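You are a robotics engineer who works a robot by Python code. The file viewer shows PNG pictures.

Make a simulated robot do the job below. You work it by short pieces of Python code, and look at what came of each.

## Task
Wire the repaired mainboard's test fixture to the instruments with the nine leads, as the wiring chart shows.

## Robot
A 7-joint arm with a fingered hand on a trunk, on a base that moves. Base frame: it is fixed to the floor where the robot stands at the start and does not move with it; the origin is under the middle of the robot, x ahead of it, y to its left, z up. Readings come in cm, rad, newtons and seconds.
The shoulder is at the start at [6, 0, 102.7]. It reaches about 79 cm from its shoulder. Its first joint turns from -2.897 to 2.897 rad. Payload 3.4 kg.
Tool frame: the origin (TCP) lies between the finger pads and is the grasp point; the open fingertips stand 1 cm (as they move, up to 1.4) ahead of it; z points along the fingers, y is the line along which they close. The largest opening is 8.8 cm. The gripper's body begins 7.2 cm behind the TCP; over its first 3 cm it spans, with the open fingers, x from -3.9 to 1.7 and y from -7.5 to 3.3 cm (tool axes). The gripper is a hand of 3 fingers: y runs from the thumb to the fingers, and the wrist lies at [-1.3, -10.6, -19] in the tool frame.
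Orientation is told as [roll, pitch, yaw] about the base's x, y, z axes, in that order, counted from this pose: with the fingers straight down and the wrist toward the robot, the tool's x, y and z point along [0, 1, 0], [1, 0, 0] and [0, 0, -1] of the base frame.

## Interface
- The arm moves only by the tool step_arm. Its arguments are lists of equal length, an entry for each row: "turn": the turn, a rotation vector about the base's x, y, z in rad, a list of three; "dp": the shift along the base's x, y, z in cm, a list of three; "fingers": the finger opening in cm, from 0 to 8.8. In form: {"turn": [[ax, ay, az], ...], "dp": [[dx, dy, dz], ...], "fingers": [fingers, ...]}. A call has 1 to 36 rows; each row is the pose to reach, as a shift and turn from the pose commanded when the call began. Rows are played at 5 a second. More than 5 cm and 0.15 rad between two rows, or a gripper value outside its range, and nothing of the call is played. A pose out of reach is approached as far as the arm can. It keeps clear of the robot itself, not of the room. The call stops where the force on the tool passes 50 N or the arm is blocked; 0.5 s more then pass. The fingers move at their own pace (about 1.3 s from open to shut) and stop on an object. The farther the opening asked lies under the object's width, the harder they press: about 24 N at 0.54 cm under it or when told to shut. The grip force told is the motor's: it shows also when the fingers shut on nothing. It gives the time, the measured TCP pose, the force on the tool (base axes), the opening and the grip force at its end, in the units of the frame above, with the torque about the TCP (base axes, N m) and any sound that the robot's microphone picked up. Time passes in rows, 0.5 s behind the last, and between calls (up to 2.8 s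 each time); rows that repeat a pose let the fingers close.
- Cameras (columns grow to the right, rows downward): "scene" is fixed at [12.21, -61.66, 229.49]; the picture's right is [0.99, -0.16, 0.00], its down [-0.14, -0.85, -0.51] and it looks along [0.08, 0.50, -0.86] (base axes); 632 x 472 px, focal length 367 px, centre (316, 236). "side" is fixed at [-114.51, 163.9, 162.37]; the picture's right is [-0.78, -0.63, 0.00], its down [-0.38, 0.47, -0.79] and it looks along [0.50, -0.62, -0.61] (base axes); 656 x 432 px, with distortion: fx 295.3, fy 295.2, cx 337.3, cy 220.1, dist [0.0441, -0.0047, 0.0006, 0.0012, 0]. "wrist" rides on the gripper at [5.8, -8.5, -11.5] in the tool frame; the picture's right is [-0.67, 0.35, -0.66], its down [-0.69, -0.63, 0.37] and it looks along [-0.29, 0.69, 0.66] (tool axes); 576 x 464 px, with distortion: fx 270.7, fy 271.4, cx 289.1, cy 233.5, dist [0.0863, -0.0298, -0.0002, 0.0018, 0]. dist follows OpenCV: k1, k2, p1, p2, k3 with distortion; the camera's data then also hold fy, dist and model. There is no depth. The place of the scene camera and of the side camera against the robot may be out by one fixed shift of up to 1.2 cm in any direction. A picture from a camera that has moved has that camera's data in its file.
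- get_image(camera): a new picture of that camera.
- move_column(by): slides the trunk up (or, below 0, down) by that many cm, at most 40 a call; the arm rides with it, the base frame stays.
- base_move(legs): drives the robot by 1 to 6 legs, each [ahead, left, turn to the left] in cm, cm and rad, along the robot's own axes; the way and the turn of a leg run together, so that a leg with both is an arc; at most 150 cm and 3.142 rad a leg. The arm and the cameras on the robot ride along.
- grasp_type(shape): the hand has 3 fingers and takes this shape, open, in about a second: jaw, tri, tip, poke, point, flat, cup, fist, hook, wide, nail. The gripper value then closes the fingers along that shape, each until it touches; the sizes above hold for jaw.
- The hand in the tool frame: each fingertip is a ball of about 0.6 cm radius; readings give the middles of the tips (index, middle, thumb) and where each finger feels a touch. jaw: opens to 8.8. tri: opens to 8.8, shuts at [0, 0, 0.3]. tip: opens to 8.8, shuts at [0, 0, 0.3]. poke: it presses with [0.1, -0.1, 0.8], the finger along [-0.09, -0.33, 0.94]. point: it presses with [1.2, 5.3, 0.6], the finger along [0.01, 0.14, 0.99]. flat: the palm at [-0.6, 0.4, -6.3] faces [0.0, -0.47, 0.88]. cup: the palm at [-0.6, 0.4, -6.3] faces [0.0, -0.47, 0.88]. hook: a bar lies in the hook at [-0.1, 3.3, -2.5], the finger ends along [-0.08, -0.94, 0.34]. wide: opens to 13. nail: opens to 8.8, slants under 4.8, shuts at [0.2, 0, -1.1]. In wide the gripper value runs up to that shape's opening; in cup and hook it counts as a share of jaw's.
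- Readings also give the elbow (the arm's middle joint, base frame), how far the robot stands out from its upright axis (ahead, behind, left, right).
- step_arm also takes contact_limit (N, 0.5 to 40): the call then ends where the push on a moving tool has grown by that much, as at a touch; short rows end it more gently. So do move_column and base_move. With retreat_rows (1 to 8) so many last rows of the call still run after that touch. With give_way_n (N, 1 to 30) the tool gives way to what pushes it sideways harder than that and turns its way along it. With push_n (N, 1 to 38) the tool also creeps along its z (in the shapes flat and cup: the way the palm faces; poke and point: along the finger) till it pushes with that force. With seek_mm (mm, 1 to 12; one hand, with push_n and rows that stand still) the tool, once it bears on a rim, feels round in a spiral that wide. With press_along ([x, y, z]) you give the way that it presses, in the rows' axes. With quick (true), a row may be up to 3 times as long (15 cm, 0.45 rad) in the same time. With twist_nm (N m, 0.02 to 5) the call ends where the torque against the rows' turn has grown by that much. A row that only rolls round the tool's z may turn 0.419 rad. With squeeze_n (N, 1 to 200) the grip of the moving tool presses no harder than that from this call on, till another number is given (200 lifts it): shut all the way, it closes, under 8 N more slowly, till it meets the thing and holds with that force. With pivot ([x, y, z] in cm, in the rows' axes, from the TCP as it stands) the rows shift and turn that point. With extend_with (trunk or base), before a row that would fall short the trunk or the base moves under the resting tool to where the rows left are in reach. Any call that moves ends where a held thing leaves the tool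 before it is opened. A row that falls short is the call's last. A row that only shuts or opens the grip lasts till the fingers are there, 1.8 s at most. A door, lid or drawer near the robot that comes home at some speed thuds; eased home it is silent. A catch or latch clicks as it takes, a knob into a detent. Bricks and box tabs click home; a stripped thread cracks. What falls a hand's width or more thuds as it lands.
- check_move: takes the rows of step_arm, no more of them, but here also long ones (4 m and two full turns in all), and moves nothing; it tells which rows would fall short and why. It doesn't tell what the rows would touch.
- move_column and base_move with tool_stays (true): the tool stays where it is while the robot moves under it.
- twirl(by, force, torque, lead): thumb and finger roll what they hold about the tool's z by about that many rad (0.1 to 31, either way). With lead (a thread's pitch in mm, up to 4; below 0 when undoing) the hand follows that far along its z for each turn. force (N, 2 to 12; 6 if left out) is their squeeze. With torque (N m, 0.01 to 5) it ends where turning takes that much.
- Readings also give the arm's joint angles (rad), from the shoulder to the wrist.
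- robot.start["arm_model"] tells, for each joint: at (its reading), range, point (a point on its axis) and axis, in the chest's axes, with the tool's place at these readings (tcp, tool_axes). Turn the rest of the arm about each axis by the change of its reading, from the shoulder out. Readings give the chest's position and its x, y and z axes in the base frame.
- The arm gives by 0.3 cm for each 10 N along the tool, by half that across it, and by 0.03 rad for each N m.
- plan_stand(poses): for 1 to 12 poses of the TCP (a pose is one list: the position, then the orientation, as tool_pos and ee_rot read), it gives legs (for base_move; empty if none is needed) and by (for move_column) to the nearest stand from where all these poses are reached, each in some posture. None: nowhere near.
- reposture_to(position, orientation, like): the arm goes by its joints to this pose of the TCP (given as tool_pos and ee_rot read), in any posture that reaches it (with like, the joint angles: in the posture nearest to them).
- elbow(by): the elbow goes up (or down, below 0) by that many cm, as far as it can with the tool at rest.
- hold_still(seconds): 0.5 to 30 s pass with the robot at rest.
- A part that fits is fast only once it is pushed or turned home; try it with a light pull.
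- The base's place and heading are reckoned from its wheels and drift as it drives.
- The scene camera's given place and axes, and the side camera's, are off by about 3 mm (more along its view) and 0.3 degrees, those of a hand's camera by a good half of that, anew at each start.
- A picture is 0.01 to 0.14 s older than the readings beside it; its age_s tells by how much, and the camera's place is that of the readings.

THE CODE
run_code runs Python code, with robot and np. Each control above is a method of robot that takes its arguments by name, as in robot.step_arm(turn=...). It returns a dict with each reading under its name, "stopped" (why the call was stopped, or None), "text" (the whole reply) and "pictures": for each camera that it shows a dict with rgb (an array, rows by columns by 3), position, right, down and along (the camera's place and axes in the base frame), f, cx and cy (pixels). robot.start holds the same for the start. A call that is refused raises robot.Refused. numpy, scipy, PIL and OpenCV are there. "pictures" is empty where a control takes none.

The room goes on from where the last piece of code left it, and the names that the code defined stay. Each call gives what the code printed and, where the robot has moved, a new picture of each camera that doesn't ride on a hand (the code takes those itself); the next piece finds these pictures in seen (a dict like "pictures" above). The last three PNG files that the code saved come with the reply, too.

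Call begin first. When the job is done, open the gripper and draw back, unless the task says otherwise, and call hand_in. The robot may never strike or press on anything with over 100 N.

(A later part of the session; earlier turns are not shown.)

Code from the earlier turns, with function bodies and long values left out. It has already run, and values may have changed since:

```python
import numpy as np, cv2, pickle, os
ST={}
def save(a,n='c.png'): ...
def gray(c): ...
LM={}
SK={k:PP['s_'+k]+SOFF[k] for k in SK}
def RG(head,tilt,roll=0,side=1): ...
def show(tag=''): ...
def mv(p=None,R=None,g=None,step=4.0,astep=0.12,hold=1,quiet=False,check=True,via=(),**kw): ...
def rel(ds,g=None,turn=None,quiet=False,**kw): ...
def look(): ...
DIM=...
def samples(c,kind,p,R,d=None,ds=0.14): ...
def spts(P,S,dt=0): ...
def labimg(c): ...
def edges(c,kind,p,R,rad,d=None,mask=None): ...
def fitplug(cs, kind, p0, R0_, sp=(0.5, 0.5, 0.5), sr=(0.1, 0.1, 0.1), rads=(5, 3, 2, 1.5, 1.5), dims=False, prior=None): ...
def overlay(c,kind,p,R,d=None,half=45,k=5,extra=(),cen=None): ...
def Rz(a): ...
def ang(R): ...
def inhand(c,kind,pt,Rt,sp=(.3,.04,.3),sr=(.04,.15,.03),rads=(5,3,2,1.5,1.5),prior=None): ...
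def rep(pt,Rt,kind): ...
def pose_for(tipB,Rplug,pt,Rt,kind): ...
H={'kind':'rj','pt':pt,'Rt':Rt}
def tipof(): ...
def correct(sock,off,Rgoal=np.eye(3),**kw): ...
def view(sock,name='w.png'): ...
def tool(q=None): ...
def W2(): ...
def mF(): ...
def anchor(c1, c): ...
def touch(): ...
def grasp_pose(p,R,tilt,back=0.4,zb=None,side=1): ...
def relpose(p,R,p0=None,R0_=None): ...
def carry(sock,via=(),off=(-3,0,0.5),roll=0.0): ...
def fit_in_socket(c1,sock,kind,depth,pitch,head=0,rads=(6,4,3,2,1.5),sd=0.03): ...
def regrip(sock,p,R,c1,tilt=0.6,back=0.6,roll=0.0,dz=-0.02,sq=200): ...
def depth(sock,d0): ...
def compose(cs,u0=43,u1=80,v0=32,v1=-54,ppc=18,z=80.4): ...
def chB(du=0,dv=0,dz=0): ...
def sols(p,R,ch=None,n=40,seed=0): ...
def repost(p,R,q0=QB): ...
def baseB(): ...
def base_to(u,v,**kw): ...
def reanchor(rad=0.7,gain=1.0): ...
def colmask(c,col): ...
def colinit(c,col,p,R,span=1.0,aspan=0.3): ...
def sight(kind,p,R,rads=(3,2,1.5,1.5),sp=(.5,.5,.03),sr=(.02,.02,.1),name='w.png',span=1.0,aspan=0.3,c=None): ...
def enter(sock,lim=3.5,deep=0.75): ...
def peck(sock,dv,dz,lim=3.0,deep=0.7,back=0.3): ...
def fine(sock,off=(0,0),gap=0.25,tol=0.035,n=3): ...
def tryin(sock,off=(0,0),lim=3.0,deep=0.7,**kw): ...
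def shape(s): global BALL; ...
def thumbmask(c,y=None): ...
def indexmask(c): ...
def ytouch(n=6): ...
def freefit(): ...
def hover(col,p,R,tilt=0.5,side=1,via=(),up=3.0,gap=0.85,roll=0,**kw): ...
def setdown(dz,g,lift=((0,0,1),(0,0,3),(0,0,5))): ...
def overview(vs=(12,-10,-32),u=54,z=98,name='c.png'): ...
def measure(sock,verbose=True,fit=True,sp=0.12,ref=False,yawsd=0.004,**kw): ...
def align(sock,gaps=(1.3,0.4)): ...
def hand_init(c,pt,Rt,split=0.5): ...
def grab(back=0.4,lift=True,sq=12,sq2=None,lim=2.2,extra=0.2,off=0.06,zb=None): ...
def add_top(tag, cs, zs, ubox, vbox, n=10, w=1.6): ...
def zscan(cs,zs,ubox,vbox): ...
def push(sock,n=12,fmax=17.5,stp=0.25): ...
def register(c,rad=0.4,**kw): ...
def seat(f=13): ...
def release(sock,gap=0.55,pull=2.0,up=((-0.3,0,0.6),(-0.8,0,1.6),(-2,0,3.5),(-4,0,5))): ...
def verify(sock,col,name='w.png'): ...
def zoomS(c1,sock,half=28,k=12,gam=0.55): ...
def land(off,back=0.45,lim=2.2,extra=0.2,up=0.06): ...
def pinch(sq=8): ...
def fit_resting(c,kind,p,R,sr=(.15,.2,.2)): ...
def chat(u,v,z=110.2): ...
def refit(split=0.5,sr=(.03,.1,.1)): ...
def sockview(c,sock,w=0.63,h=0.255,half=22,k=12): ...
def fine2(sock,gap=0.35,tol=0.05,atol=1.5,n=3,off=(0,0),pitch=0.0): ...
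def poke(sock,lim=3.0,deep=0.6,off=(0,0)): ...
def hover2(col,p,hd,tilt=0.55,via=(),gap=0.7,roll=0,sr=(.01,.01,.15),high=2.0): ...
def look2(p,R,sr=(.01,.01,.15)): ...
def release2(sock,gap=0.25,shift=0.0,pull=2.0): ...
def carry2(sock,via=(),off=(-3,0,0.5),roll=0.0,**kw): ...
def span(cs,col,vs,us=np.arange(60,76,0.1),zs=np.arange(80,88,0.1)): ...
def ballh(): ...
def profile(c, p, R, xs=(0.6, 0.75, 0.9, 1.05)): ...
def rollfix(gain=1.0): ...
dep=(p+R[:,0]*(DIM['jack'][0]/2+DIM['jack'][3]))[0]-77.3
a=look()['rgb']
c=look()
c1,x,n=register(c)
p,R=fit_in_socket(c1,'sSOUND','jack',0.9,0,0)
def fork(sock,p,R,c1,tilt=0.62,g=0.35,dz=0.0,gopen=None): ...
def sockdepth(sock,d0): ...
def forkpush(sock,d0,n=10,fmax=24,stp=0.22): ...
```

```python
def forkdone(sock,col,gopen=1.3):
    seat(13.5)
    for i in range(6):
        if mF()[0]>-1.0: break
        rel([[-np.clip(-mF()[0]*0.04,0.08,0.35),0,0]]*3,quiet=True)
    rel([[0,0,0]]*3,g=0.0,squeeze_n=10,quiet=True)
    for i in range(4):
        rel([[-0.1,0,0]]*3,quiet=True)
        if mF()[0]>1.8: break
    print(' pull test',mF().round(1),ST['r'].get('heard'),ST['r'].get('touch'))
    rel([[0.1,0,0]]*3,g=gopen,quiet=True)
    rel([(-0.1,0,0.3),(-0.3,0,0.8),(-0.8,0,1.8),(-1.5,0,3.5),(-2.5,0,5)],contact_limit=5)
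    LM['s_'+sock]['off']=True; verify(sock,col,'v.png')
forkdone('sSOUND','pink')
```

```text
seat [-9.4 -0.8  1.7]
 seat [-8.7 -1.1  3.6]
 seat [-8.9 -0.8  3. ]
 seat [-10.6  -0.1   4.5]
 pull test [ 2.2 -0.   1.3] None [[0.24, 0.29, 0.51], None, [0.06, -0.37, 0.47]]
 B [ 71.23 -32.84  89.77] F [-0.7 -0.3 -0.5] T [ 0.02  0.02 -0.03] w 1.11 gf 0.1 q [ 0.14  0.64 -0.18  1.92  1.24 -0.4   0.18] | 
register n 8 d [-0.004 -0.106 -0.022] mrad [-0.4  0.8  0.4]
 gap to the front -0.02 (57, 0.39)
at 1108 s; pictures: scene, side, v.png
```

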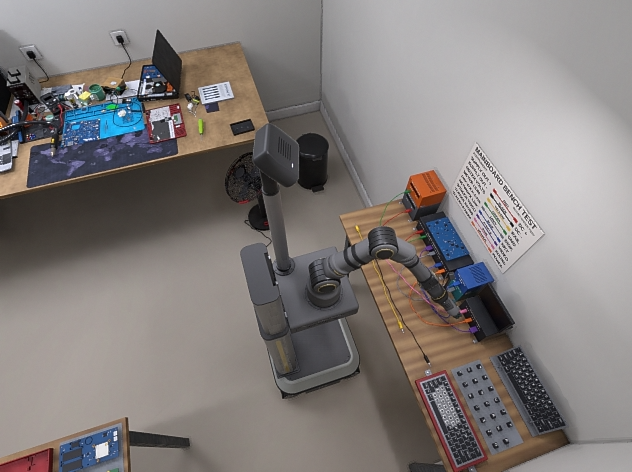

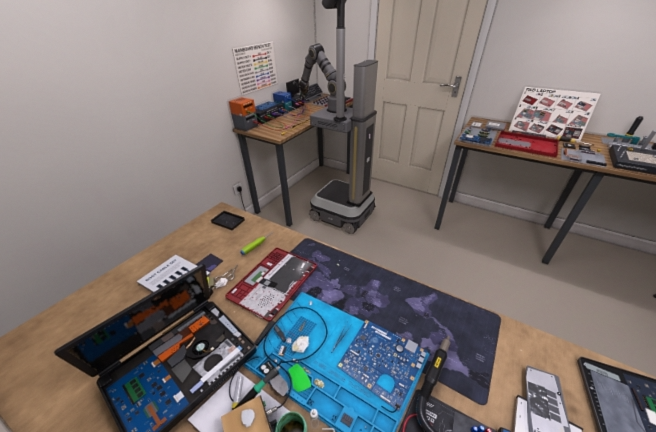

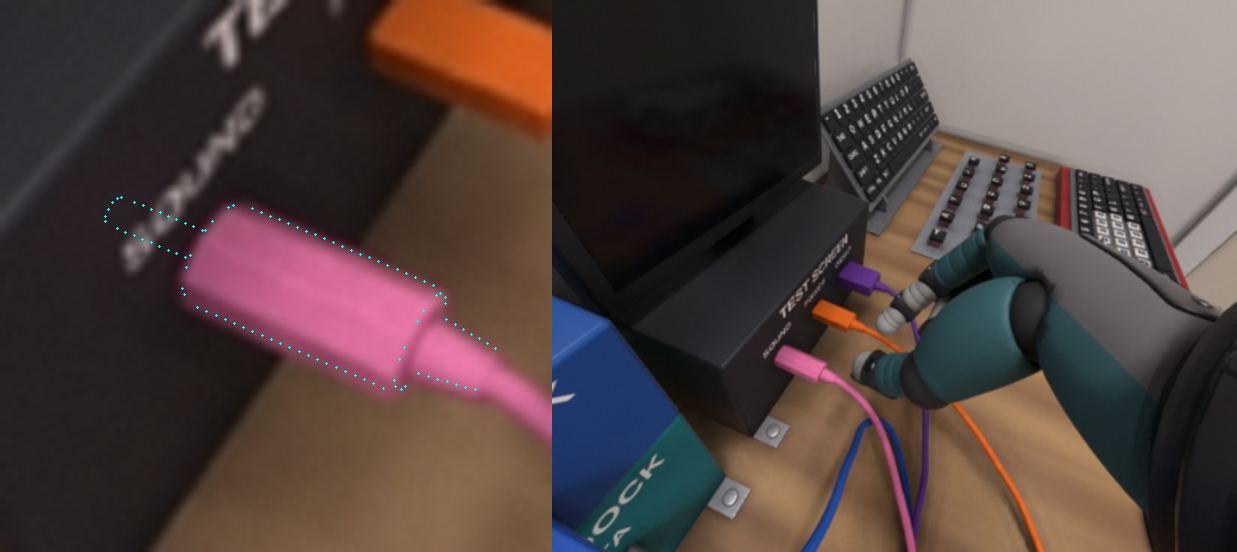

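```python
mv([62,-26,98],RG(0.3,0.3),via=[([67,-33,95],RG(0,0.55))],hold=1,quiet=True)
base_to(11,0); print(tool()[0].round(1)); reanchor(1.0); reanchor()
pics=[]
for p_,hd,t in(([54,-14,95],0.7,0.15),([54,-2,95],0.9,0.15),([54,10,95],1.1,0.2)):
    try:
        mv(p_,RG(hd,t),hold=2); pics.append(look())
    except Exception as e: print(p_,e)
save(compose(pics,v0=30,v1=-40,ppc=22),'top.png'); save(pics[1]['rgb'],'w.png')
```

```text
B [ 56.28 -15.22  97.98] F [ 0.3 -0.2  1.1] T [-0.03 -0.04 -0.02] w 1.11 gf 0.1 q [ 0.14  0.1  -0.1   2.25  2.05 -0.44 -1.08] | 
 base (array([11.188, -0.135]), np.float64(-0.0014886630878950535))
[ 56.3 -15.2  98. ]
register n 15 d [-0.026  0.031  0.087] mrad [ 0.6 -0.4  3.1]
register n 15 d [-0.005 -0.002  0.004] mrad [ 0.7 -0.4  1.4]
 B [ 54.03 -13.93  94.85] F [ 0.8 -0.4 -0.3] T [-0.   -0.02  0.03] w 1.11 gf 0.1 q [ 0.18  0.1  -0.12  2.35  1.9  -0.23 -1.35] | mean force: [0.19, 0.08, 0.0]
 B [53.97 -1.93 95.15] F [-0.2 -0.3  0. ] T [0.01 0.02 0.  ] w 1.11 gf 0.1 q [-0.    0.02  0.05  2.44  1.85 -0.33 -1.18] | mean force: [-0.42, 0.84, 0.17]
 B [53.97  9.88 94.96] F [0.4 0.1 0.1] T [-0.01  0.02 -0.04] w 1.11 gf 0.0 q [-0.17  0.07  0.22  2.39  1.84 -0.38 -1.04] | mean force: [-0.12, 0.79, -0.26]
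at 1116 s; pictures: scene, side, top.png, w.png
```

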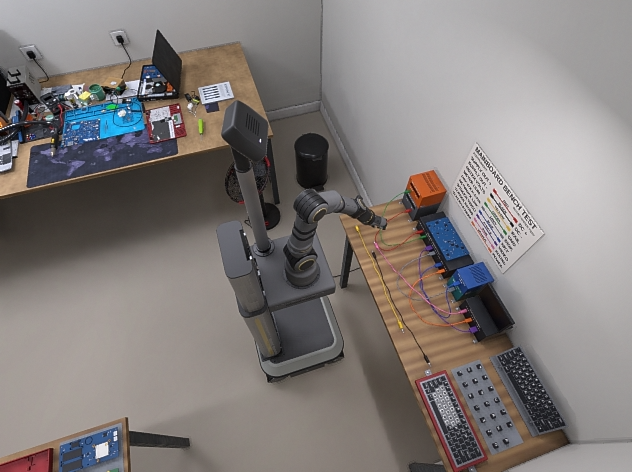

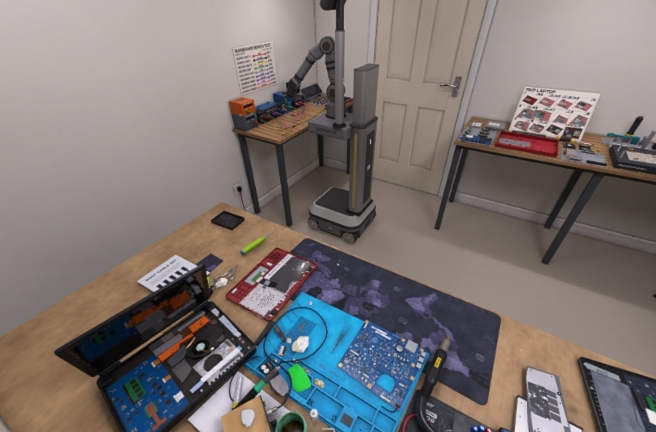

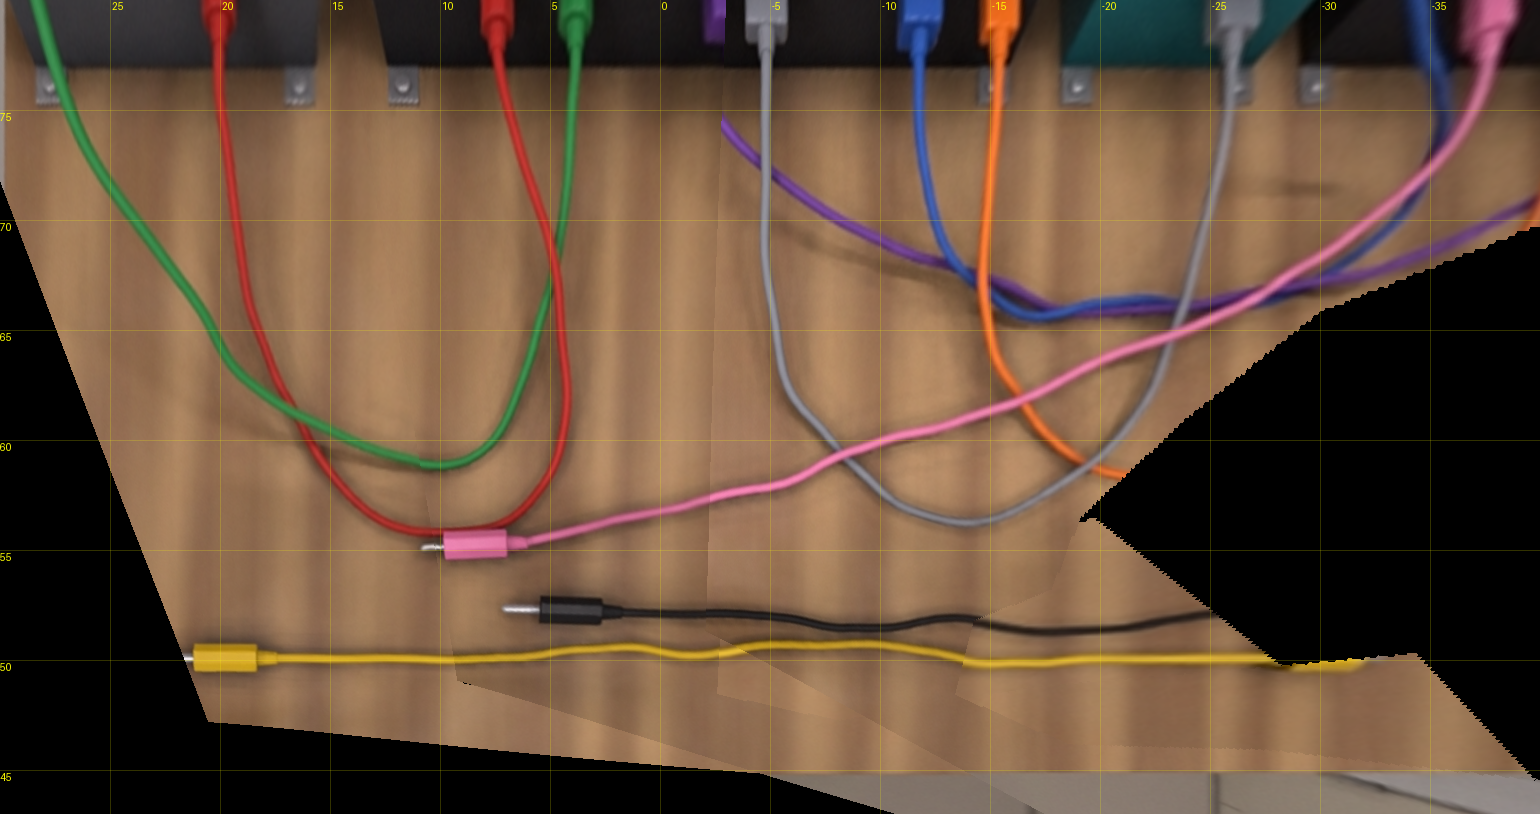

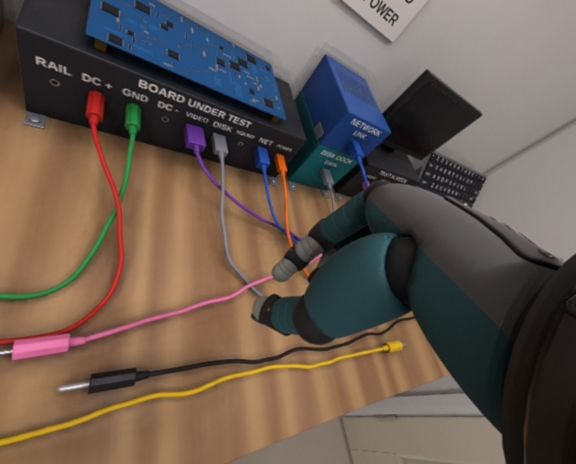

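```python
hover('pink',[55.3,8.4],np.radians(92),tilt=0.62,gap=0.65)
print(H['p'],np.degrees(ang(H['R'])))
```

```text
B [55.45  6.2  83.96] F [ 0.3 -0.2 -0.5] T [-0.01  0.04  0.04] w 1.47 gf 0.1 q [ 1.07  0.94  0.83  2.26 -0.84 -0.24  0.43] | mean force: [-0.04, -0.06, -0.2]
 plug [55.2   8.31 80.6 ] hpr [89.7 -0.1  0. ] (51, 0.43)
[55.198  8.309 80.604] [89.687 -0.068  0.025]
at 1119 s; pictures: scene, side, w.png
```

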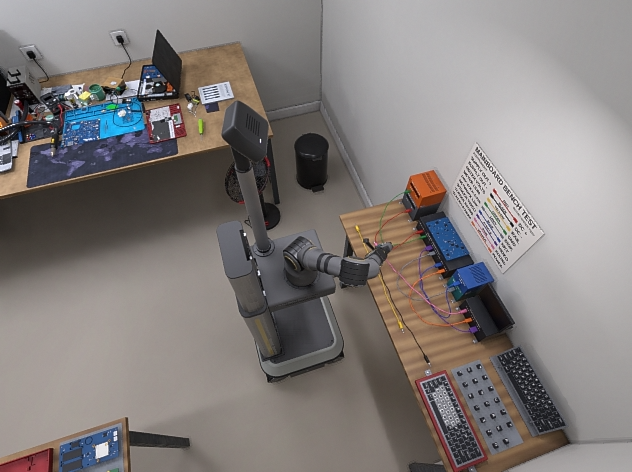

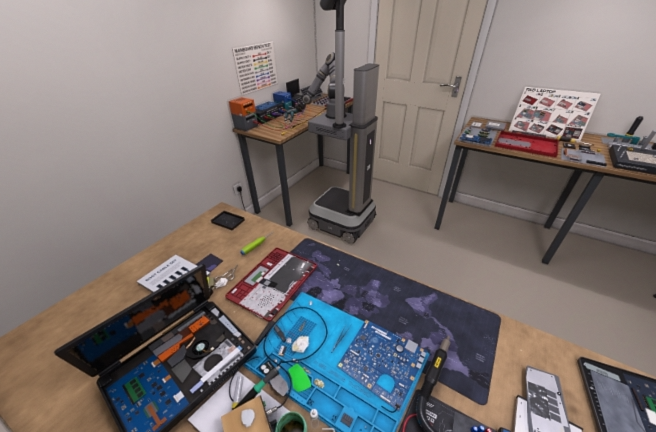

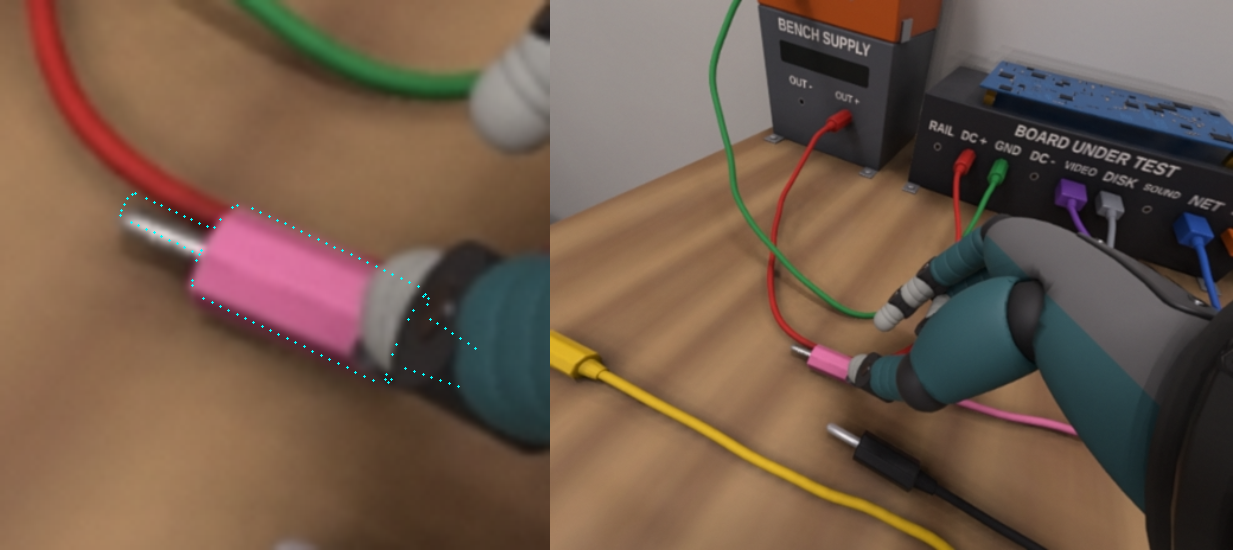

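```python
print(ST['r']['fingertips'])
H['p']=np.array([55.17,8.35,80.6]); H['R']=Rz(np.radians(93))
pg=land([0.25,-3.2,0],back=0.6,up=0.05)
rel([[0,0.5,0],[0,1.0,0],[0,1.5,0],[0,2.0,0],[0,2.5,0],[-0.05,3.0,0],[-0.1,3.2,0],[-0.1,3.2,0]],contact_limit=4)
c=look(); c['pmask']=thumbmask(c); H['c']=c
p2,R2,d,q=fitplug([c],'jack',H['p'],H['R'],sp=(.3,.3,.02),sr=(.01,.01,.1),rads=(4,3,2,1.5)); print(p2.round(2),np.degrees(ang(R2)).round(1),q,(c['TR'].T@(p2-c['TP'])).round(2))
save(np.hstack([overlay(c,'jack',p2,R2,half=55),cv2.resize(c['rgb'],(683,550))]),'w.png')
```

```text
[[0.13, 1.38, 0.46], [-0.72, -0.21, -3.99], [0.01, -1.42, 0.32]]
 B [55.45  4.53 81.02] F [ 0.4 -0.3  0. ] T [-0.01  0.    0.02] w 1.62 gf 0.0 q [ 1.12  1.08  0.8   2.18 -0.95 -0.19  0.4 ] | touch: [[-0.59, 1.64, 1.06], -, [-0.39, -1.73, 0.95]] ; stopped in row 10: the force on the tool changed by as much as was asked; the commanded pose now lies on the row's line, as far along as the tool got
 B [55.41  7.63 81.08] F [-0.2  0.2  0.5] T [-0.03  0.02  0.05] w 1.93 gf 0.1 q [ 0.94  1.01  0.73  2.22 -0.78 -0.31  0.37] | touch: [-, -, [-0.54, -1.75, 1.07]]
[55.4   8.47 80.6 ] [94.5  0.  -0. ] (39, 0.2) [0.41 0.03 0.88]
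at 1125 s; pictures: scene, side, w.png
```

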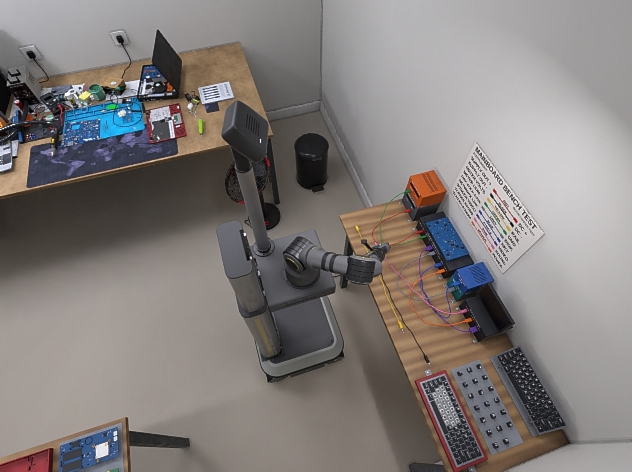

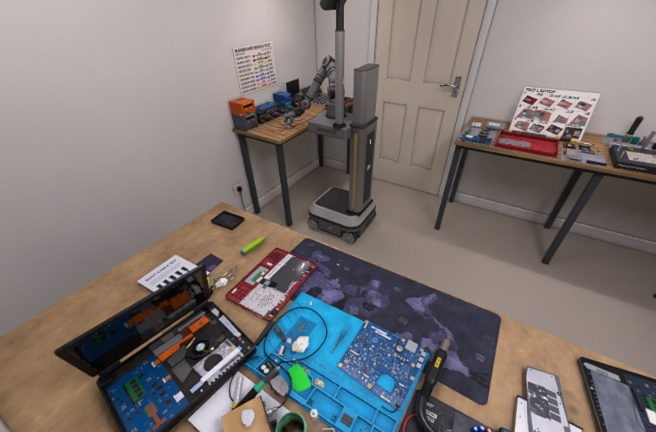

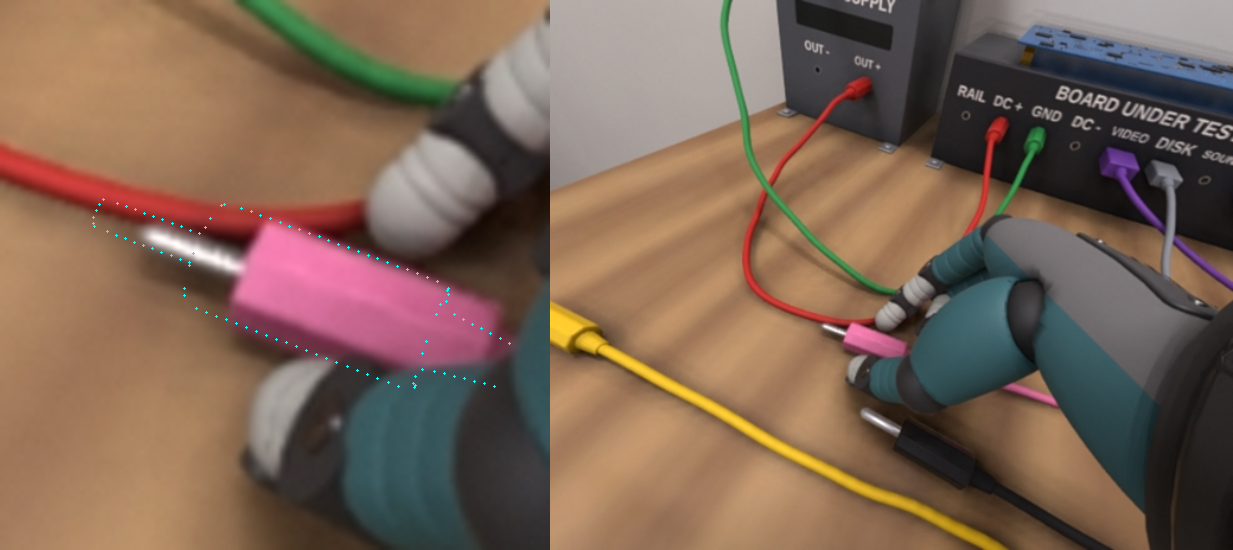

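```python
import inspect
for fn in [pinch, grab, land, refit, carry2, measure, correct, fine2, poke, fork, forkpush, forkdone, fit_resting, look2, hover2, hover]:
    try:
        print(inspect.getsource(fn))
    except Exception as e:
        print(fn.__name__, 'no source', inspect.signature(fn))
print(H.keys())
```

```text
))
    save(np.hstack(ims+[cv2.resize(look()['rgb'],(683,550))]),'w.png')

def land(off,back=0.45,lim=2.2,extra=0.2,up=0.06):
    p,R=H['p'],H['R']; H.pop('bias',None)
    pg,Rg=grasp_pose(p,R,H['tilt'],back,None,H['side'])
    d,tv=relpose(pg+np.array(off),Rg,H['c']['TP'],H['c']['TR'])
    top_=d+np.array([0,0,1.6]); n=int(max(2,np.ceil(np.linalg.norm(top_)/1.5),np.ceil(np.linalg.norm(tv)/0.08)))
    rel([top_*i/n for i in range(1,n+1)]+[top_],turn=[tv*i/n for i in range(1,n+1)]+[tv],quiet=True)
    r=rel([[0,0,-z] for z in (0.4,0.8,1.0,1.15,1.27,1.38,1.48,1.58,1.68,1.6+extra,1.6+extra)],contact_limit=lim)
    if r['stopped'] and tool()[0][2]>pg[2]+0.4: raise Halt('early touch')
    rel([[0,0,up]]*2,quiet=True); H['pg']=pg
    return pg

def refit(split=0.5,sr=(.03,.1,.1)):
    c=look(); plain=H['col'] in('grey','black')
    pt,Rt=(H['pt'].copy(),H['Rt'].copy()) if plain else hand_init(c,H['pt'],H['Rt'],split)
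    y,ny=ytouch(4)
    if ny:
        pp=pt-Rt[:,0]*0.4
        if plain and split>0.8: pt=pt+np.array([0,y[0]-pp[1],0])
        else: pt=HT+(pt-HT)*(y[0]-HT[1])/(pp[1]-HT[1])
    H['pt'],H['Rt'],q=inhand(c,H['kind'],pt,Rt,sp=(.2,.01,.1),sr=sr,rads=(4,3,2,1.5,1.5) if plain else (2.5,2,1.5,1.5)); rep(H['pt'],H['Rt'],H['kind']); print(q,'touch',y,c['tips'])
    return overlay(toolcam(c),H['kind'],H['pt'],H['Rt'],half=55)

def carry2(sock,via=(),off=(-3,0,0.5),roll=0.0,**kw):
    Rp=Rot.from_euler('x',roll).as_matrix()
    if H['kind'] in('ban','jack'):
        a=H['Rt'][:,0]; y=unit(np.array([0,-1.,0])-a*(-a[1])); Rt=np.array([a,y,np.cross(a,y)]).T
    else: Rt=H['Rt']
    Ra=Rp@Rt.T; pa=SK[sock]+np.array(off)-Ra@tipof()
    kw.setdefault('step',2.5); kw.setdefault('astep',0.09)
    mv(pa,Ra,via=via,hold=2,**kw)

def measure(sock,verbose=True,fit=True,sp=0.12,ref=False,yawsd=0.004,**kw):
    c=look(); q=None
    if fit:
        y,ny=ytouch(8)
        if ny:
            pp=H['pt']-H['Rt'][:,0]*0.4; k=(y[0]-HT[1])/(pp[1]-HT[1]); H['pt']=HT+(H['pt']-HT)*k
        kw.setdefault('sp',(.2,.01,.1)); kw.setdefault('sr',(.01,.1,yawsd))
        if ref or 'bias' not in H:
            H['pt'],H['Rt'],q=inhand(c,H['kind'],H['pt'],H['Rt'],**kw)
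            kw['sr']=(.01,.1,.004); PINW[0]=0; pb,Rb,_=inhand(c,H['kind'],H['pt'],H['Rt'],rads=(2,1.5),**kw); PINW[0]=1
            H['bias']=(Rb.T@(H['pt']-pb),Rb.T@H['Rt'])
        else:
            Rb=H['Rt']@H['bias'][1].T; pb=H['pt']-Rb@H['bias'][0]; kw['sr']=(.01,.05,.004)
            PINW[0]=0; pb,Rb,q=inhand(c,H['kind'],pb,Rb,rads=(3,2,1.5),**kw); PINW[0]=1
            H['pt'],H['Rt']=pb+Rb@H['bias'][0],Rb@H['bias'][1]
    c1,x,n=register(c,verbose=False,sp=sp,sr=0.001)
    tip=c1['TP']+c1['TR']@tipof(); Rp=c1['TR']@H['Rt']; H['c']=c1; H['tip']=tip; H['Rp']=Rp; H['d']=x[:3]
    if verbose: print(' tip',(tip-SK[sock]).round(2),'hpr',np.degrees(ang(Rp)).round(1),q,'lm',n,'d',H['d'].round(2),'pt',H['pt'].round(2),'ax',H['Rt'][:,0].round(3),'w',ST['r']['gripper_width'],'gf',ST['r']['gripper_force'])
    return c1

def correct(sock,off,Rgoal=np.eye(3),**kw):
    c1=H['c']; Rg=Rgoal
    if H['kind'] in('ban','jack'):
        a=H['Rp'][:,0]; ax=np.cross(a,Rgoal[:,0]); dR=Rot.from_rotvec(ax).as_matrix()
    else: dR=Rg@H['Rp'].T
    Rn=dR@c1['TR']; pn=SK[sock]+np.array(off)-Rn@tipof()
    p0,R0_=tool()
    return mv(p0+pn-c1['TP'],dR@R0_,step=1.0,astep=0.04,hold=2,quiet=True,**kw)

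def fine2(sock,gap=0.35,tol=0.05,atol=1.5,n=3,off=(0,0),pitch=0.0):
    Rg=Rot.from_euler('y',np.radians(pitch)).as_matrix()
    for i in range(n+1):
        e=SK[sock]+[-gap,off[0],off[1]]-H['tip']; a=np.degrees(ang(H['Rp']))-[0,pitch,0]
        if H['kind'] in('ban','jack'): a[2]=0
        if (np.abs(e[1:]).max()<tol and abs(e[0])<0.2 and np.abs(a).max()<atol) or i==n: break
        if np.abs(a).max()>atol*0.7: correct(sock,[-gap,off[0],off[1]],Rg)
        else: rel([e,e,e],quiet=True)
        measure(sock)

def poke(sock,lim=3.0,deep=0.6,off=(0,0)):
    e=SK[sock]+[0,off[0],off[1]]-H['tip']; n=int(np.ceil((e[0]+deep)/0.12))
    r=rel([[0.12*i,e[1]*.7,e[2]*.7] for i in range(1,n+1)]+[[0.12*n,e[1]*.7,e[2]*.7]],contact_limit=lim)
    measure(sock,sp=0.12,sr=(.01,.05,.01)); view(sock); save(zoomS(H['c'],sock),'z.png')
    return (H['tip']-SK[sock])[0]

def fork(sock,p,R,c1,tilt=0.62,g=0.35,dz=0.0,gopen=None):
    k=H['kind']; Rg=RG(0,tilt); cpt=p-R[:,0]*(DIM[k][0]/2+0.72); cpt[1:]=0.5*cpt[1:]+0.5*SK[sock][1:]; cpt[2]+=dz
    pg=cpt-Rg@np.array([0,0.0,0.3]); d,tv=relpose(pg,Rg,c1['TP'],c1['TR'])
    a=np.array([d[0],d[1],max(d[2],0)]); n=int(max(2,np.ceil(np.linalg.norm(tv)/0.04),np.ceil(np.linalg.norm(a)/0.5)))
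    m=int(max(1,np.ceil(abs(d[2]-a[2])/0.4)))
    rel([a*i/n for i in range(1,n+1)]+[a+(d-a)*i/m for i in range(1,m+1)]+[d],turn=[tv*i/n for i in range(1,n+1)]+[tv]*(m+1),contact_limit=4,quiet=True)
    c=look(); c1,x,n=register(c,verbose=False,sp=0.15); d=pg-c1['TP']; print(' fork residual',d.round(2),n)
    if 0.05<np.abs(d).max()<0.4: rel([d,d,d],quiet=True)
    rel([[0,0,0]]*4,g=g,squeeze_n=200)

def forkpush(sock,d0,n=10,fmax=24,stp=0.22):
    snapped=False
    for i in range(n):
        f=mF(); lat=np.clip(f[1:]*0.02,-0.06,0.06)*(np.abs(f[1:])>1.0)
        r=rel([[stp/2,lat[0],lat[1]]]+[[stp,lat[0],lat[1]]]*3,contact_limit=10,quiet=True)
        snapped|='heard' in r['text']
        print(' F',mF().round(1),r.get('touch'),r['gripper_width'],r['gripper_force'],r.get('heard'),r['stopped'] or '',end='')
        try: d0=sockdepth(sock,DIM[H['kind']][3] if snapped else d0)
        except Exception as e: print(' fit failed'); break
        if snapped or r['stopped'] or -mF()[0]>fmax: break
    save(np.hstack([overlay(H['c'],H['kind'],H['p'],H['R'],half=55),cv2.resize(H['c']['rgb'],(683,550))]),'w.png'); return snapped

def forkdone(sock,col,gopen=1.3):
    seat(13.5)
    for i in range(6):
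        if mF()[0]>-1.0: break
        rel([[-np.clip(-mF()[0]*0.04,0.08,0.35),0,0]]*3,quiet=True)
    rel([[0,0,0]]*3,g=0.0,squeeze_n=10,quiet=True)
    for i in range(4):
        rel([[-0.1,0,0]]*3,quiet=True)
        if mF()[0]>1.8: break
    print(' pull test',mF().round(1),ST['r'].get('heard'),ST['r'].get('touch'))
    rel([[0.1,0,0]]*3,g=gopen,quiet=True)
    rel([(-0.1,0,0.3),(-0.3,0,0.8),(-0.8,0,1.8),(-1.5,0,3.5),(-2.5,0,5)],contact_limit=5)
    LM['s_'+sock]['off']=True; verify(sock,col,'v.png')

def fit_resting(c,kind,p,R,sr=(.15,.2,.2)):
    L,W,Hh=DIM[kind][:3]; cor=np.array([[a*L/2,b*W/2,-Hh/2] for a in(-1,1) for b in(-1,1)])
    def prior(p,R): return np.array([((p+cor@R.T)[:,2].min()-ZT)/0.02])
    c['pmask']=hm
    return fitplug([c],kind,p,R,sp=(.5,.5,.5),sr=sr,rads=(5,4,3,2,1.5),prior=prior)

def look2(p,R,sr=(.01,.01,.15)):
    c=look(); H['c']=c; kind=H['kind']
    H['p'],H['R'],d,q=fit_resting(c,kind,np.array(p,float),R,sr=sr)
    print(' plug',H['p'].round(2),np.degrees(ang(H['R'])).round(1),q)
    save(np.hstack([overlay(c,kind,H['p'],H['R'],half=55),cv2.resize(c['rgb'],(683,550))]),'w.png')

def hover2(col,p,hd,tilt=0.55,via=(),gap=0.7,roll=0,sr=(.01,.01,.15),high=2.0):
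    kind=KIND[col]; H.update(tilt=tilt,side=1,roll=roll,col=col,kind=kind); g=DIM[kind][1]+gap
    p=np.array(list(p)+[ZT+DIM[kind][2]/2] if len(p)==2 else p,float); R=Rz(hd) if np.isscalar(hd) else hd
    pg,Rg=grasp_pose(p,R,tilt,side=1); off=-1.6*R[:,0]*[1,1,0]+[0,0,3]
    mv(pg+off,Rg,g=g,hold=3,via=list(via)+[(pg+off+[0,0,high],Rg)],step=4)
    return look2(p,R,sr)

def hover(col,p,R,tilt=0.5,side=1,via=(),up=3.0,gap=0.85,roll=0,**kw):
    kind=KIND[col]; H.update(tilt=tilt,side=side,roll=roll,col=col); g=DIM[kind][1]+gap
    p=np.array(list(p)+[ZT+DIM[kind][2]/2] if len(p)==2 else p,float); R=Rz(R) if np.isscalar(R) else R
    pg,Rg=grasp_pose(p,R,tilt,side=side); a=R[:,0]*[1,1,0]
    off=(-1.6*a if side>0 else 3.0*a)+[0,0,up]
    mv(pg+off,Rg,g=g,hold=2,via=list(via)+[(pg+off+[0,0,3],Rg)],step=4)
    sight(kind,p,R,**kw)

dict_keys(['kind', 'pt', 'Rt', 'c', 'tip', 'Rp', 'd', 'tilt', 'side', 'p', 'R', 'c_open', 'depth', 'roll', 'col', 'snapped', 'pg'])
at 1125 s; pictures: none, as the robot has not moved
```

```python
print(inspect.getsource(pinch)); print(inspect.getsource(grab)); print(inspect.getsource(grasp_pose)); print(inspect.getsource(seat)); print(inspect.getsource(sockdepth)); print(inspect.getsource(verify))
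look2([55.45,7.8,80.6],Rz(93.5))
print(tool()[0], H['c']['TP'])
```

```text
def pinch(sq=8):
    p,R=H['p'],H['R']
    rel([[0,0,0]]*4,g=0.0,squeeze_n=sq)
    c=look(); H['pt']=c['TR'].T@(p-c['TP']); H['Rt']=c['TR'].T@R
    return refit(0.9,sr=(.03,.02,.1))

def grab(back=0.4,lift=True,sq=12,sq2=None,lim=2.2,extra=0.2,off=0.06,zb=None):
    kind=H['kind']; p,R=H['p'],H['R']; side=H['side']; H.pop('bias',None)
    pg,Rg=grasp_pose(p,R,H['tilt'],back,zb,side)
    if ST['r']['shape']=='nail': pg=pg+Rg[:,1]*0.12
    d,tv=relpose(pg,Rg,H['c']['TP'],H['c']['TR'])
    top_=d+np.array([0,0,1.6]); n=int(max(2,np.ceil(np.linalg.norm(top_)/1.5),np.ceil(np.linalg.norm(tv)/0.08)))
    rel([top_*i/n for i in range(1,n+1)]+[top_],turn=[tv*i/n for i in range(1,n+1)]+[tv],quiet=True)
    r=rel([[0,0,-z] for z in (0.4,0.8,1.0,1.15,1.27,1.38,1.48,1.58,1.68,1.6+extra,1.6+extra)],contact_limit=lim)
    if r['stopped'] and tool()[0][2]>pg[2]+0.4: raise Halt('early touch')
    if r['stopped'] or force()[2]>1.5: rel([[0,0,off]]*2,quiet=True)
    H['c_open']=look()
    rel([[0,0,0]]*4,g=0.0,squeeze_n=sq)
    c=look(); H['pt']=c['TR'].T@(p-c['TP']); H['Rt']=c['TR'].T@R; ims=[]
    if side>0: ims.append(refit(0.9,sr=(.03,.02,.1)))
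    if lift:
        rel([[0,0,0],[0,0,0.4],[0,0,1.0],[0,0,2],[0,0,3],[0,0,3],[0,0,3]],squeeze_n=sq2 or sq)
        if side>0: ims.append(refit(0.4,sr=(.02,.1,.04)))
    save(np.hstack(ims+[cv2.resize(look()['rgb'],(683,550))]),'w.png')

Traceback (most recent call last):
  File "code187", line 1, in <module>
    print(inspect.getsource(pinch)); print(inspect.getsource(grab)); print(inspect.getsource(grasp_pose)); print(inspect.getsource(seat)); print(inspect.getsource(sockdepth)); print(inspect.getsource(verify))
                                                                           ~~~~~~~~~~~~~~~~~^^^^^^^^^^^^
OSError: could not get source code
at 1125 s; pictures: none, as the robot has not moved
```

```python
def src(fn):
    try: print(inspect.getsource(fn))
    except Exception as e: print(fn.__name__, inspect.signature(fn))
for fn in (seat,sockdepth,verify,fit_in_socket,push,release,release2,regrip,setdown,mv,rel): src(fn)
look2([55.45,7.8,80.6],Rz(93.5))
print(tool()[0], H['c']['TP'], grasp_pose(H['p'],H['R'],H['tilt'],0.6,None,1)[0])
```

```text
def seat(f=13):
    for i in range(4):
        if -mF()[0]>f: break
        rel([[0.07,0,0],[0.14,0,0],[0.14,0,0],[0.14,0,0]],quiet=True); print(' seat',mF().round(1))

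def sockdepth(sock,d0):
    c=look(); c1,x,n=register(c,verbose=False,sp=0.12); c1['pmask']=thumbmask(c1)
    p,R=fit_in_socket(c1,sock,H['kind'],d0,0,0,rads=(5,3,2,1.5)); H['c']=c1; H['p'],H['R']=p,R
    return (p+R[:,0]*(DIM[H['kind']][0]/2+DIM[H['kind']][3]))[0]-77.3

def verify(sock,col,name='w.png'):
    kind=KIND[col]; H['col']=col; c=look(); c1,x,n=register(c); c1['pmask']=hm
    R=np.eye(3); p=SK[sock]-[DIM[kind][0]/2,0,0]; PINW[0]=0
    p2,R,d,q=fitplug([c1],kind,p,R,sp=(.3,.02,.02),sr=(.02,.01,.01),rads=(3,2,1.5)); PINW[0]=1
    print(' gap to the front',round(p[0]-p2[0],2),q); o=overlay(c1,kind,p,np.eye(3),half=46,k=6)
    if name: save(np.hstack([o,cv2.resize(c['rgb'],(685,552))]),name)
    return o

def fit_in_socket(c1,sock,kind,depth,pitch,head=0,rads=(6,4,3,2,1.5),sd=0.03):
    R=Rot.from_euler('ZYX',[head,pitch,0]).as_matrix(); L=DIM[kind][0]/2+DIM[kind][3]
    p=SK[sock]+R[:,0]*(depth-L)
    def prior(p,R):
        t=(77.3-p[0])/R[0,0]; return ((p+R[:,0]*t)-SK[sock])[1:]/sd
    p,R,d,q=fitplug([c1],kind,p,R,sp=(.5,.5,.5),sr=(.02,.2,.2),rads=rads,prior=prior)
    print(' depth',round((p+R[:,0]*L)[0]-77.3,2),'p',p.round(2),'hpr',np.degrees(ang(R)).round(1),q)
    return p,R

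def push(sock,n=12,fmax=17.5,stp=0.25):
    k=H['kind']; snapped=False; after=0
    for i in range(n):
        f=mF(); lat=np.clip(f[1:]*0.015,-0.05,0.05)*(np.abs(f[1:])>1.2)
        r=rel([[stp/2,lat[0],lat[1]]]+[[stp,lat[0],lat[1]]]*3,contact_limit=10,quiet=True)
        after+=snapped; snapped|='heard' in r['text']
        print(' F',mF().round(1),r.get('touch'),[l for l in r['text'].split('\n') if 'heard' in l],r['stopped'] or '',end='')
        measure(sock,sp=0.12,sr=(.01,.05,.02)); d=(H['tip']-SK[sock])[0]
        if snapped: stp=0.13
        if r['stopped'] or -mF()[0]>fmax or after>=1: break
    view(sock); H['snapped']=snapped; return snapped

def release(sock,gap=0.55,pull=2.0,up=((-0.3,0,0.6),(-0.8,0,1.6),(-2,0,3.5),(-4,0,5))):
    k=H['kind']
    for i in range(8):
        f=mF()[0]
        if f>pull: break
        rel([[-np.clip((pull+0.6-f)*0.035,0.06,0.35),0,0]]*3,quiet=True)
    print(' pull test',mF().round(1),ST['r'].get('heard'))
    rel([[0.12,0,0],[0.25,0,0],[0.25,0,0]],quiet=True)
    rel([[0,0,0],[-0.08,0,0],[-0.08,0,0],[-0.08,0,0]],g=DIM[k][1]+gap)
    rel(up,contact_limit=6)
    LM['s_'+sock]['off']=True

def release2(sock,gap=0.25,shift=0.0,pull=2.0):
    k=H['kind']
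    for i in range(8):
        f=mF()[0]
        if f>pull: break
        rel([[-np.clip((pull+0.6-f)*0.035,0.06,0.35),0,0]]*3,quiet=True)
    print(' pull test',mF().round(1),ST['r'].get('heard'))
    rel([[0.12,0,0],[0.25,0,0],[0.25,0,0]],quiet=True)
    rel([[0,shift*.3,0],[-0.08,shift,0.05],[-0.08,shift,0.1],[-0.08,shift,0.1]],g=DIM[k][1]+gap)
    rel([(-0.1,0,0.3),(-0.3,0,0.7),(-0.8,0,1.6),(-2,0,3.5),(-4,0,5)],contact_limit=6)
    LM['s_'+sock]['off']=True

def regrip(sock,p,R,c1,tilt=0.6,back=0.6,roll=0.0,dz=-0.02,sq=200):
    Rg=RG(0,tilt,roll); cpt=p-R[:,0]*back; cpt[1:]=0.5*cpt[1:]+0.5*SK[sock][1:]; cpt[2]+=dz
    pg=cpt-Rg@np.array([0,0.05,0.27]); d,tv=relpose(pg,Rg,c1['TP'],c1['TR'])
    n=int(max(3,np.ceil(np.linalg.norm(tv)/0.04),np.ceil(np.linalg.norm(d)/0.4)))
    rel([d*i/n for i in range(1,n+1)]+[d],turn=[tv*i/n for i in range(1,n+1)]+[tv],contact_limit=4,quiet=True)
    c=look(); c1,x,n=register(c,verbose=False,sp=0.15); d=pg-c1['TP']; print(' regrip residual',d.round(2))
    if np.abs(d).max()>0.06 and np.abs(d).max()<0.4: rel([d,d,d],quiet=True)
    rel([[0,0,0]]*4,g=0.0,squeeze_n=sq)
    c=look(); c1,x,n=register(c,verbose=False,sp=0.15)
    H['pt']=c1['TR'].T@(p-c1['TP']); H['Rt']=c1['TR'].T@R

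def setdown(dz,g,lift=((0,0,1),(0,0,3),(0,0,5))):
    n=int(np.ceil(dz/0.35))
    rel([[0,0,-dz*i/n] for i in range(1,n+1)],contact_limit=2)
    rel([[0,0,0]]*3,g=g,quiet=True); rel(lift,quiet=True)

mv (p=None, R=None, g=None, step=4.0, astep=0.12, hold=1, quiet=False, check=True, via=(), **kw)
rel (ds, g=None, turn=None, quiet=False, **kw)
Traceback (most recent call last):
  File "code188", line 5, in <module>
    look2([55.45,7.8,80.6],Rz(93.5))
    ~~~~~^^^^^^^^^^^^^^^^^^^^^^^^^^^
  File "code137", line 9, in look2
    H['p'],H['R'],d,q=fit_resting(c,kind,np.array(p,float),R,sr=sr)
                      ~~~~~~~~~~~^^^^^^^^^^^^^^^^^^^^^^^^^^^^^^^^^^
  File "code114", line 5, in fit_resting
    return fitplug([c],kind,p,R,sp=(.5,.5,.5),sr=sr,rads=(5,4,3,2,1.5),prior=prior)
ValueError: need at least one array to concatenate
at 1125 s; pictures: none, as the robot has not moved
```

```python
c=look(); H['c']=c; print(H['kind'],H['col'],H['p'],np.degrees(ang(H['R'])),c['TP'],tool()[0]); 
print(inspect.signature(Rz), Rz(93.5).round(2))
save(np.hstack([overlay(c,'jack',np.array([55.45,7.8,80.6]),Rz(93.5),half=70),cv2.resize(c['rgb'],(870,700))]) if False else overlay(c,'jack',np.array([55.45,7.8,80.6]),Rz(93.5),half=70),'w.png')
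save(cv2.resize(c['rgb'],None,fx=2,fy=2),'v.png')
```

```text
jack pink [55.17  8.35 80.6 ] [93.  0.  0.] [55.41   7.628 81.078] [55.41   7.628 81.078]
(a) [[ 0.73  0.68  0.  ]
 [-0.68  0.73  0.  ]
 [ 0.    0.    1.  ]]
at 1125 s; pictures: w.png, v.png
```

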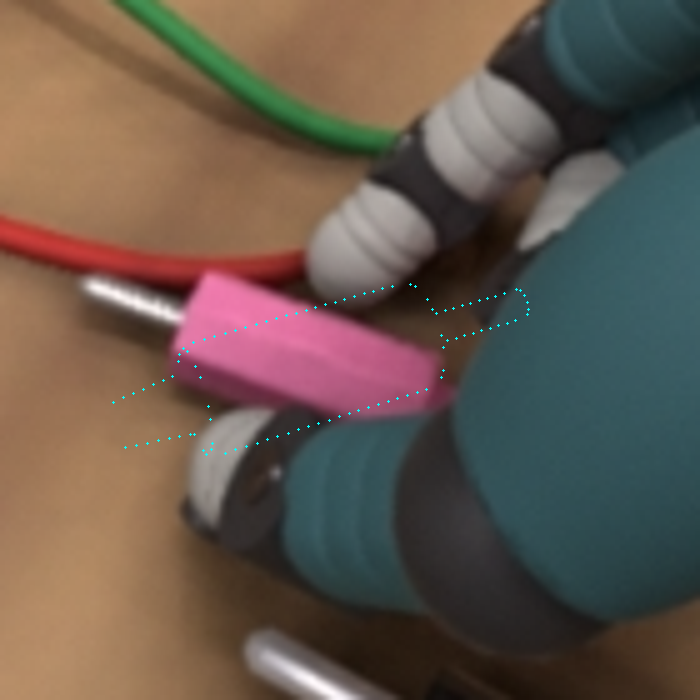

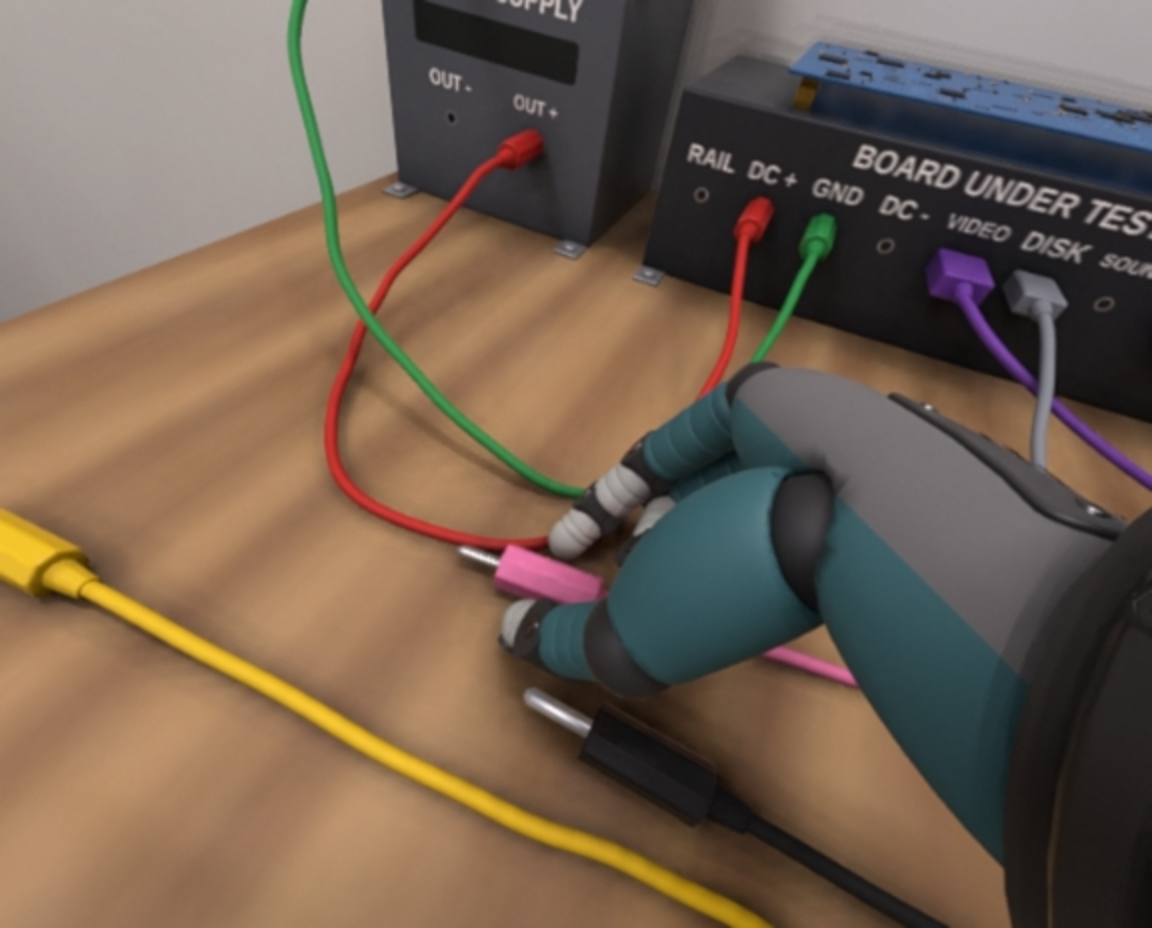

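```python
look2([55.45,7.8,80.6],Rz(np.radians(93.5)))
print(tool()[0], H['c']['TP'], grasp_pose(H['p'],H['R'],H['tilt'],0.6,None,1)[0])
```

```text
plug [55.63  7.87 80.61] [98.7  0.   0. ] (20, 0.36)
[55.41   7.628 81.078] [55.41   7.628 81.078] [55.782  7.12  80.892]
at 1125 s; pictures: w.png
```

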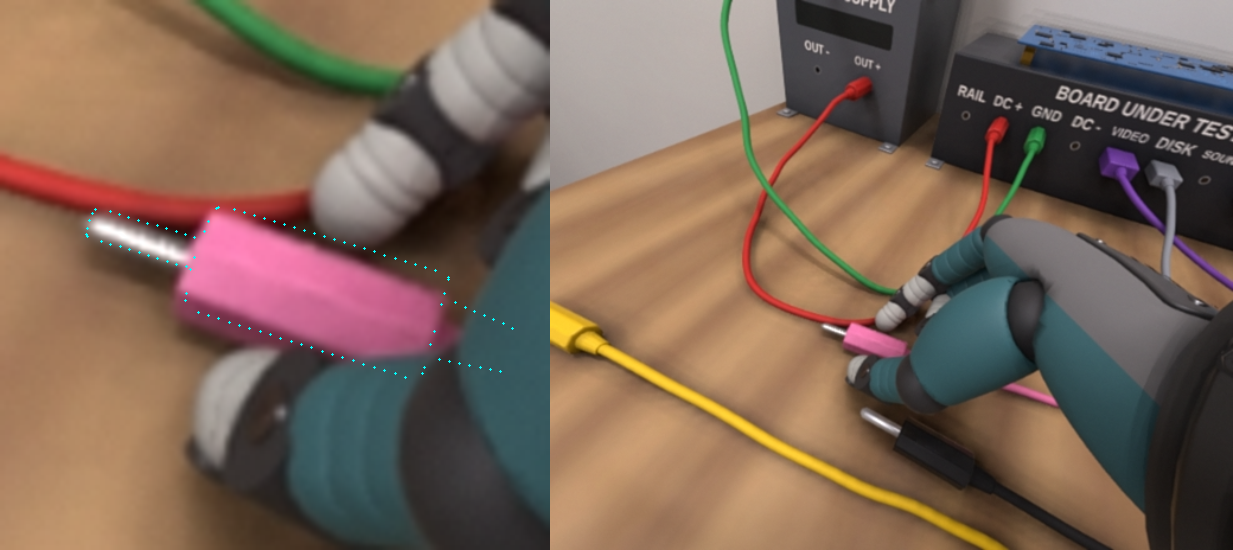

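```python
rel([[0,-0.15,0],[0.01,-0.3,0],[0.02,-0.48,0],[0.02,-0.48,0]],contact_limit=3)
r=rel([[0,0,-0.06],[0,0,-0.12],[0,0,-0.18],[0,0,-0.24],[0,0,-0.3],[0,0,-0.3]],contact_limit=2.5)
print(mF())
look2([55.4,7.85,80.6],Rz(np.radians(92)),sr=(.01,.01,.08))
print(tool()[0], grasp_pose(H['p'],H['R'],H['tilt'],0.6,None,1)[0])
```

```text
B [55.39  7.24 81.16] F [0.2 0.5 0. ] T [0.04 0.04 0.01] w 1.9 gf 0.1 q [ 0.96  1.01  0.74  2.21 -0.8  -0.3   0.37] | 
 B [55.29  7.17 81.07] F [-0.6  0.7  1.2] T [-0.04  0.01  0.02] w 1.94 gf 0.2 q [ 0.96  1.02  0.74  2.21 -0.8  -0.3   0.37] | touch: [-, -, [-0.43, -1.87, 1.02]] ; stopped in row 5: the force on the tool changed by as much as was asked; the commanded pose now lies on the row's line, as far along as the tool got
[-0.602  0.698  1.2  ]
 plug [55.34  7.91 80.61] [94.9  0.  -0. ] (28, 0.2)
[55.29   7.171 81.068] [55.441  7.148 80.892]
at 1127 s; pictures: scene, side, w.png
```

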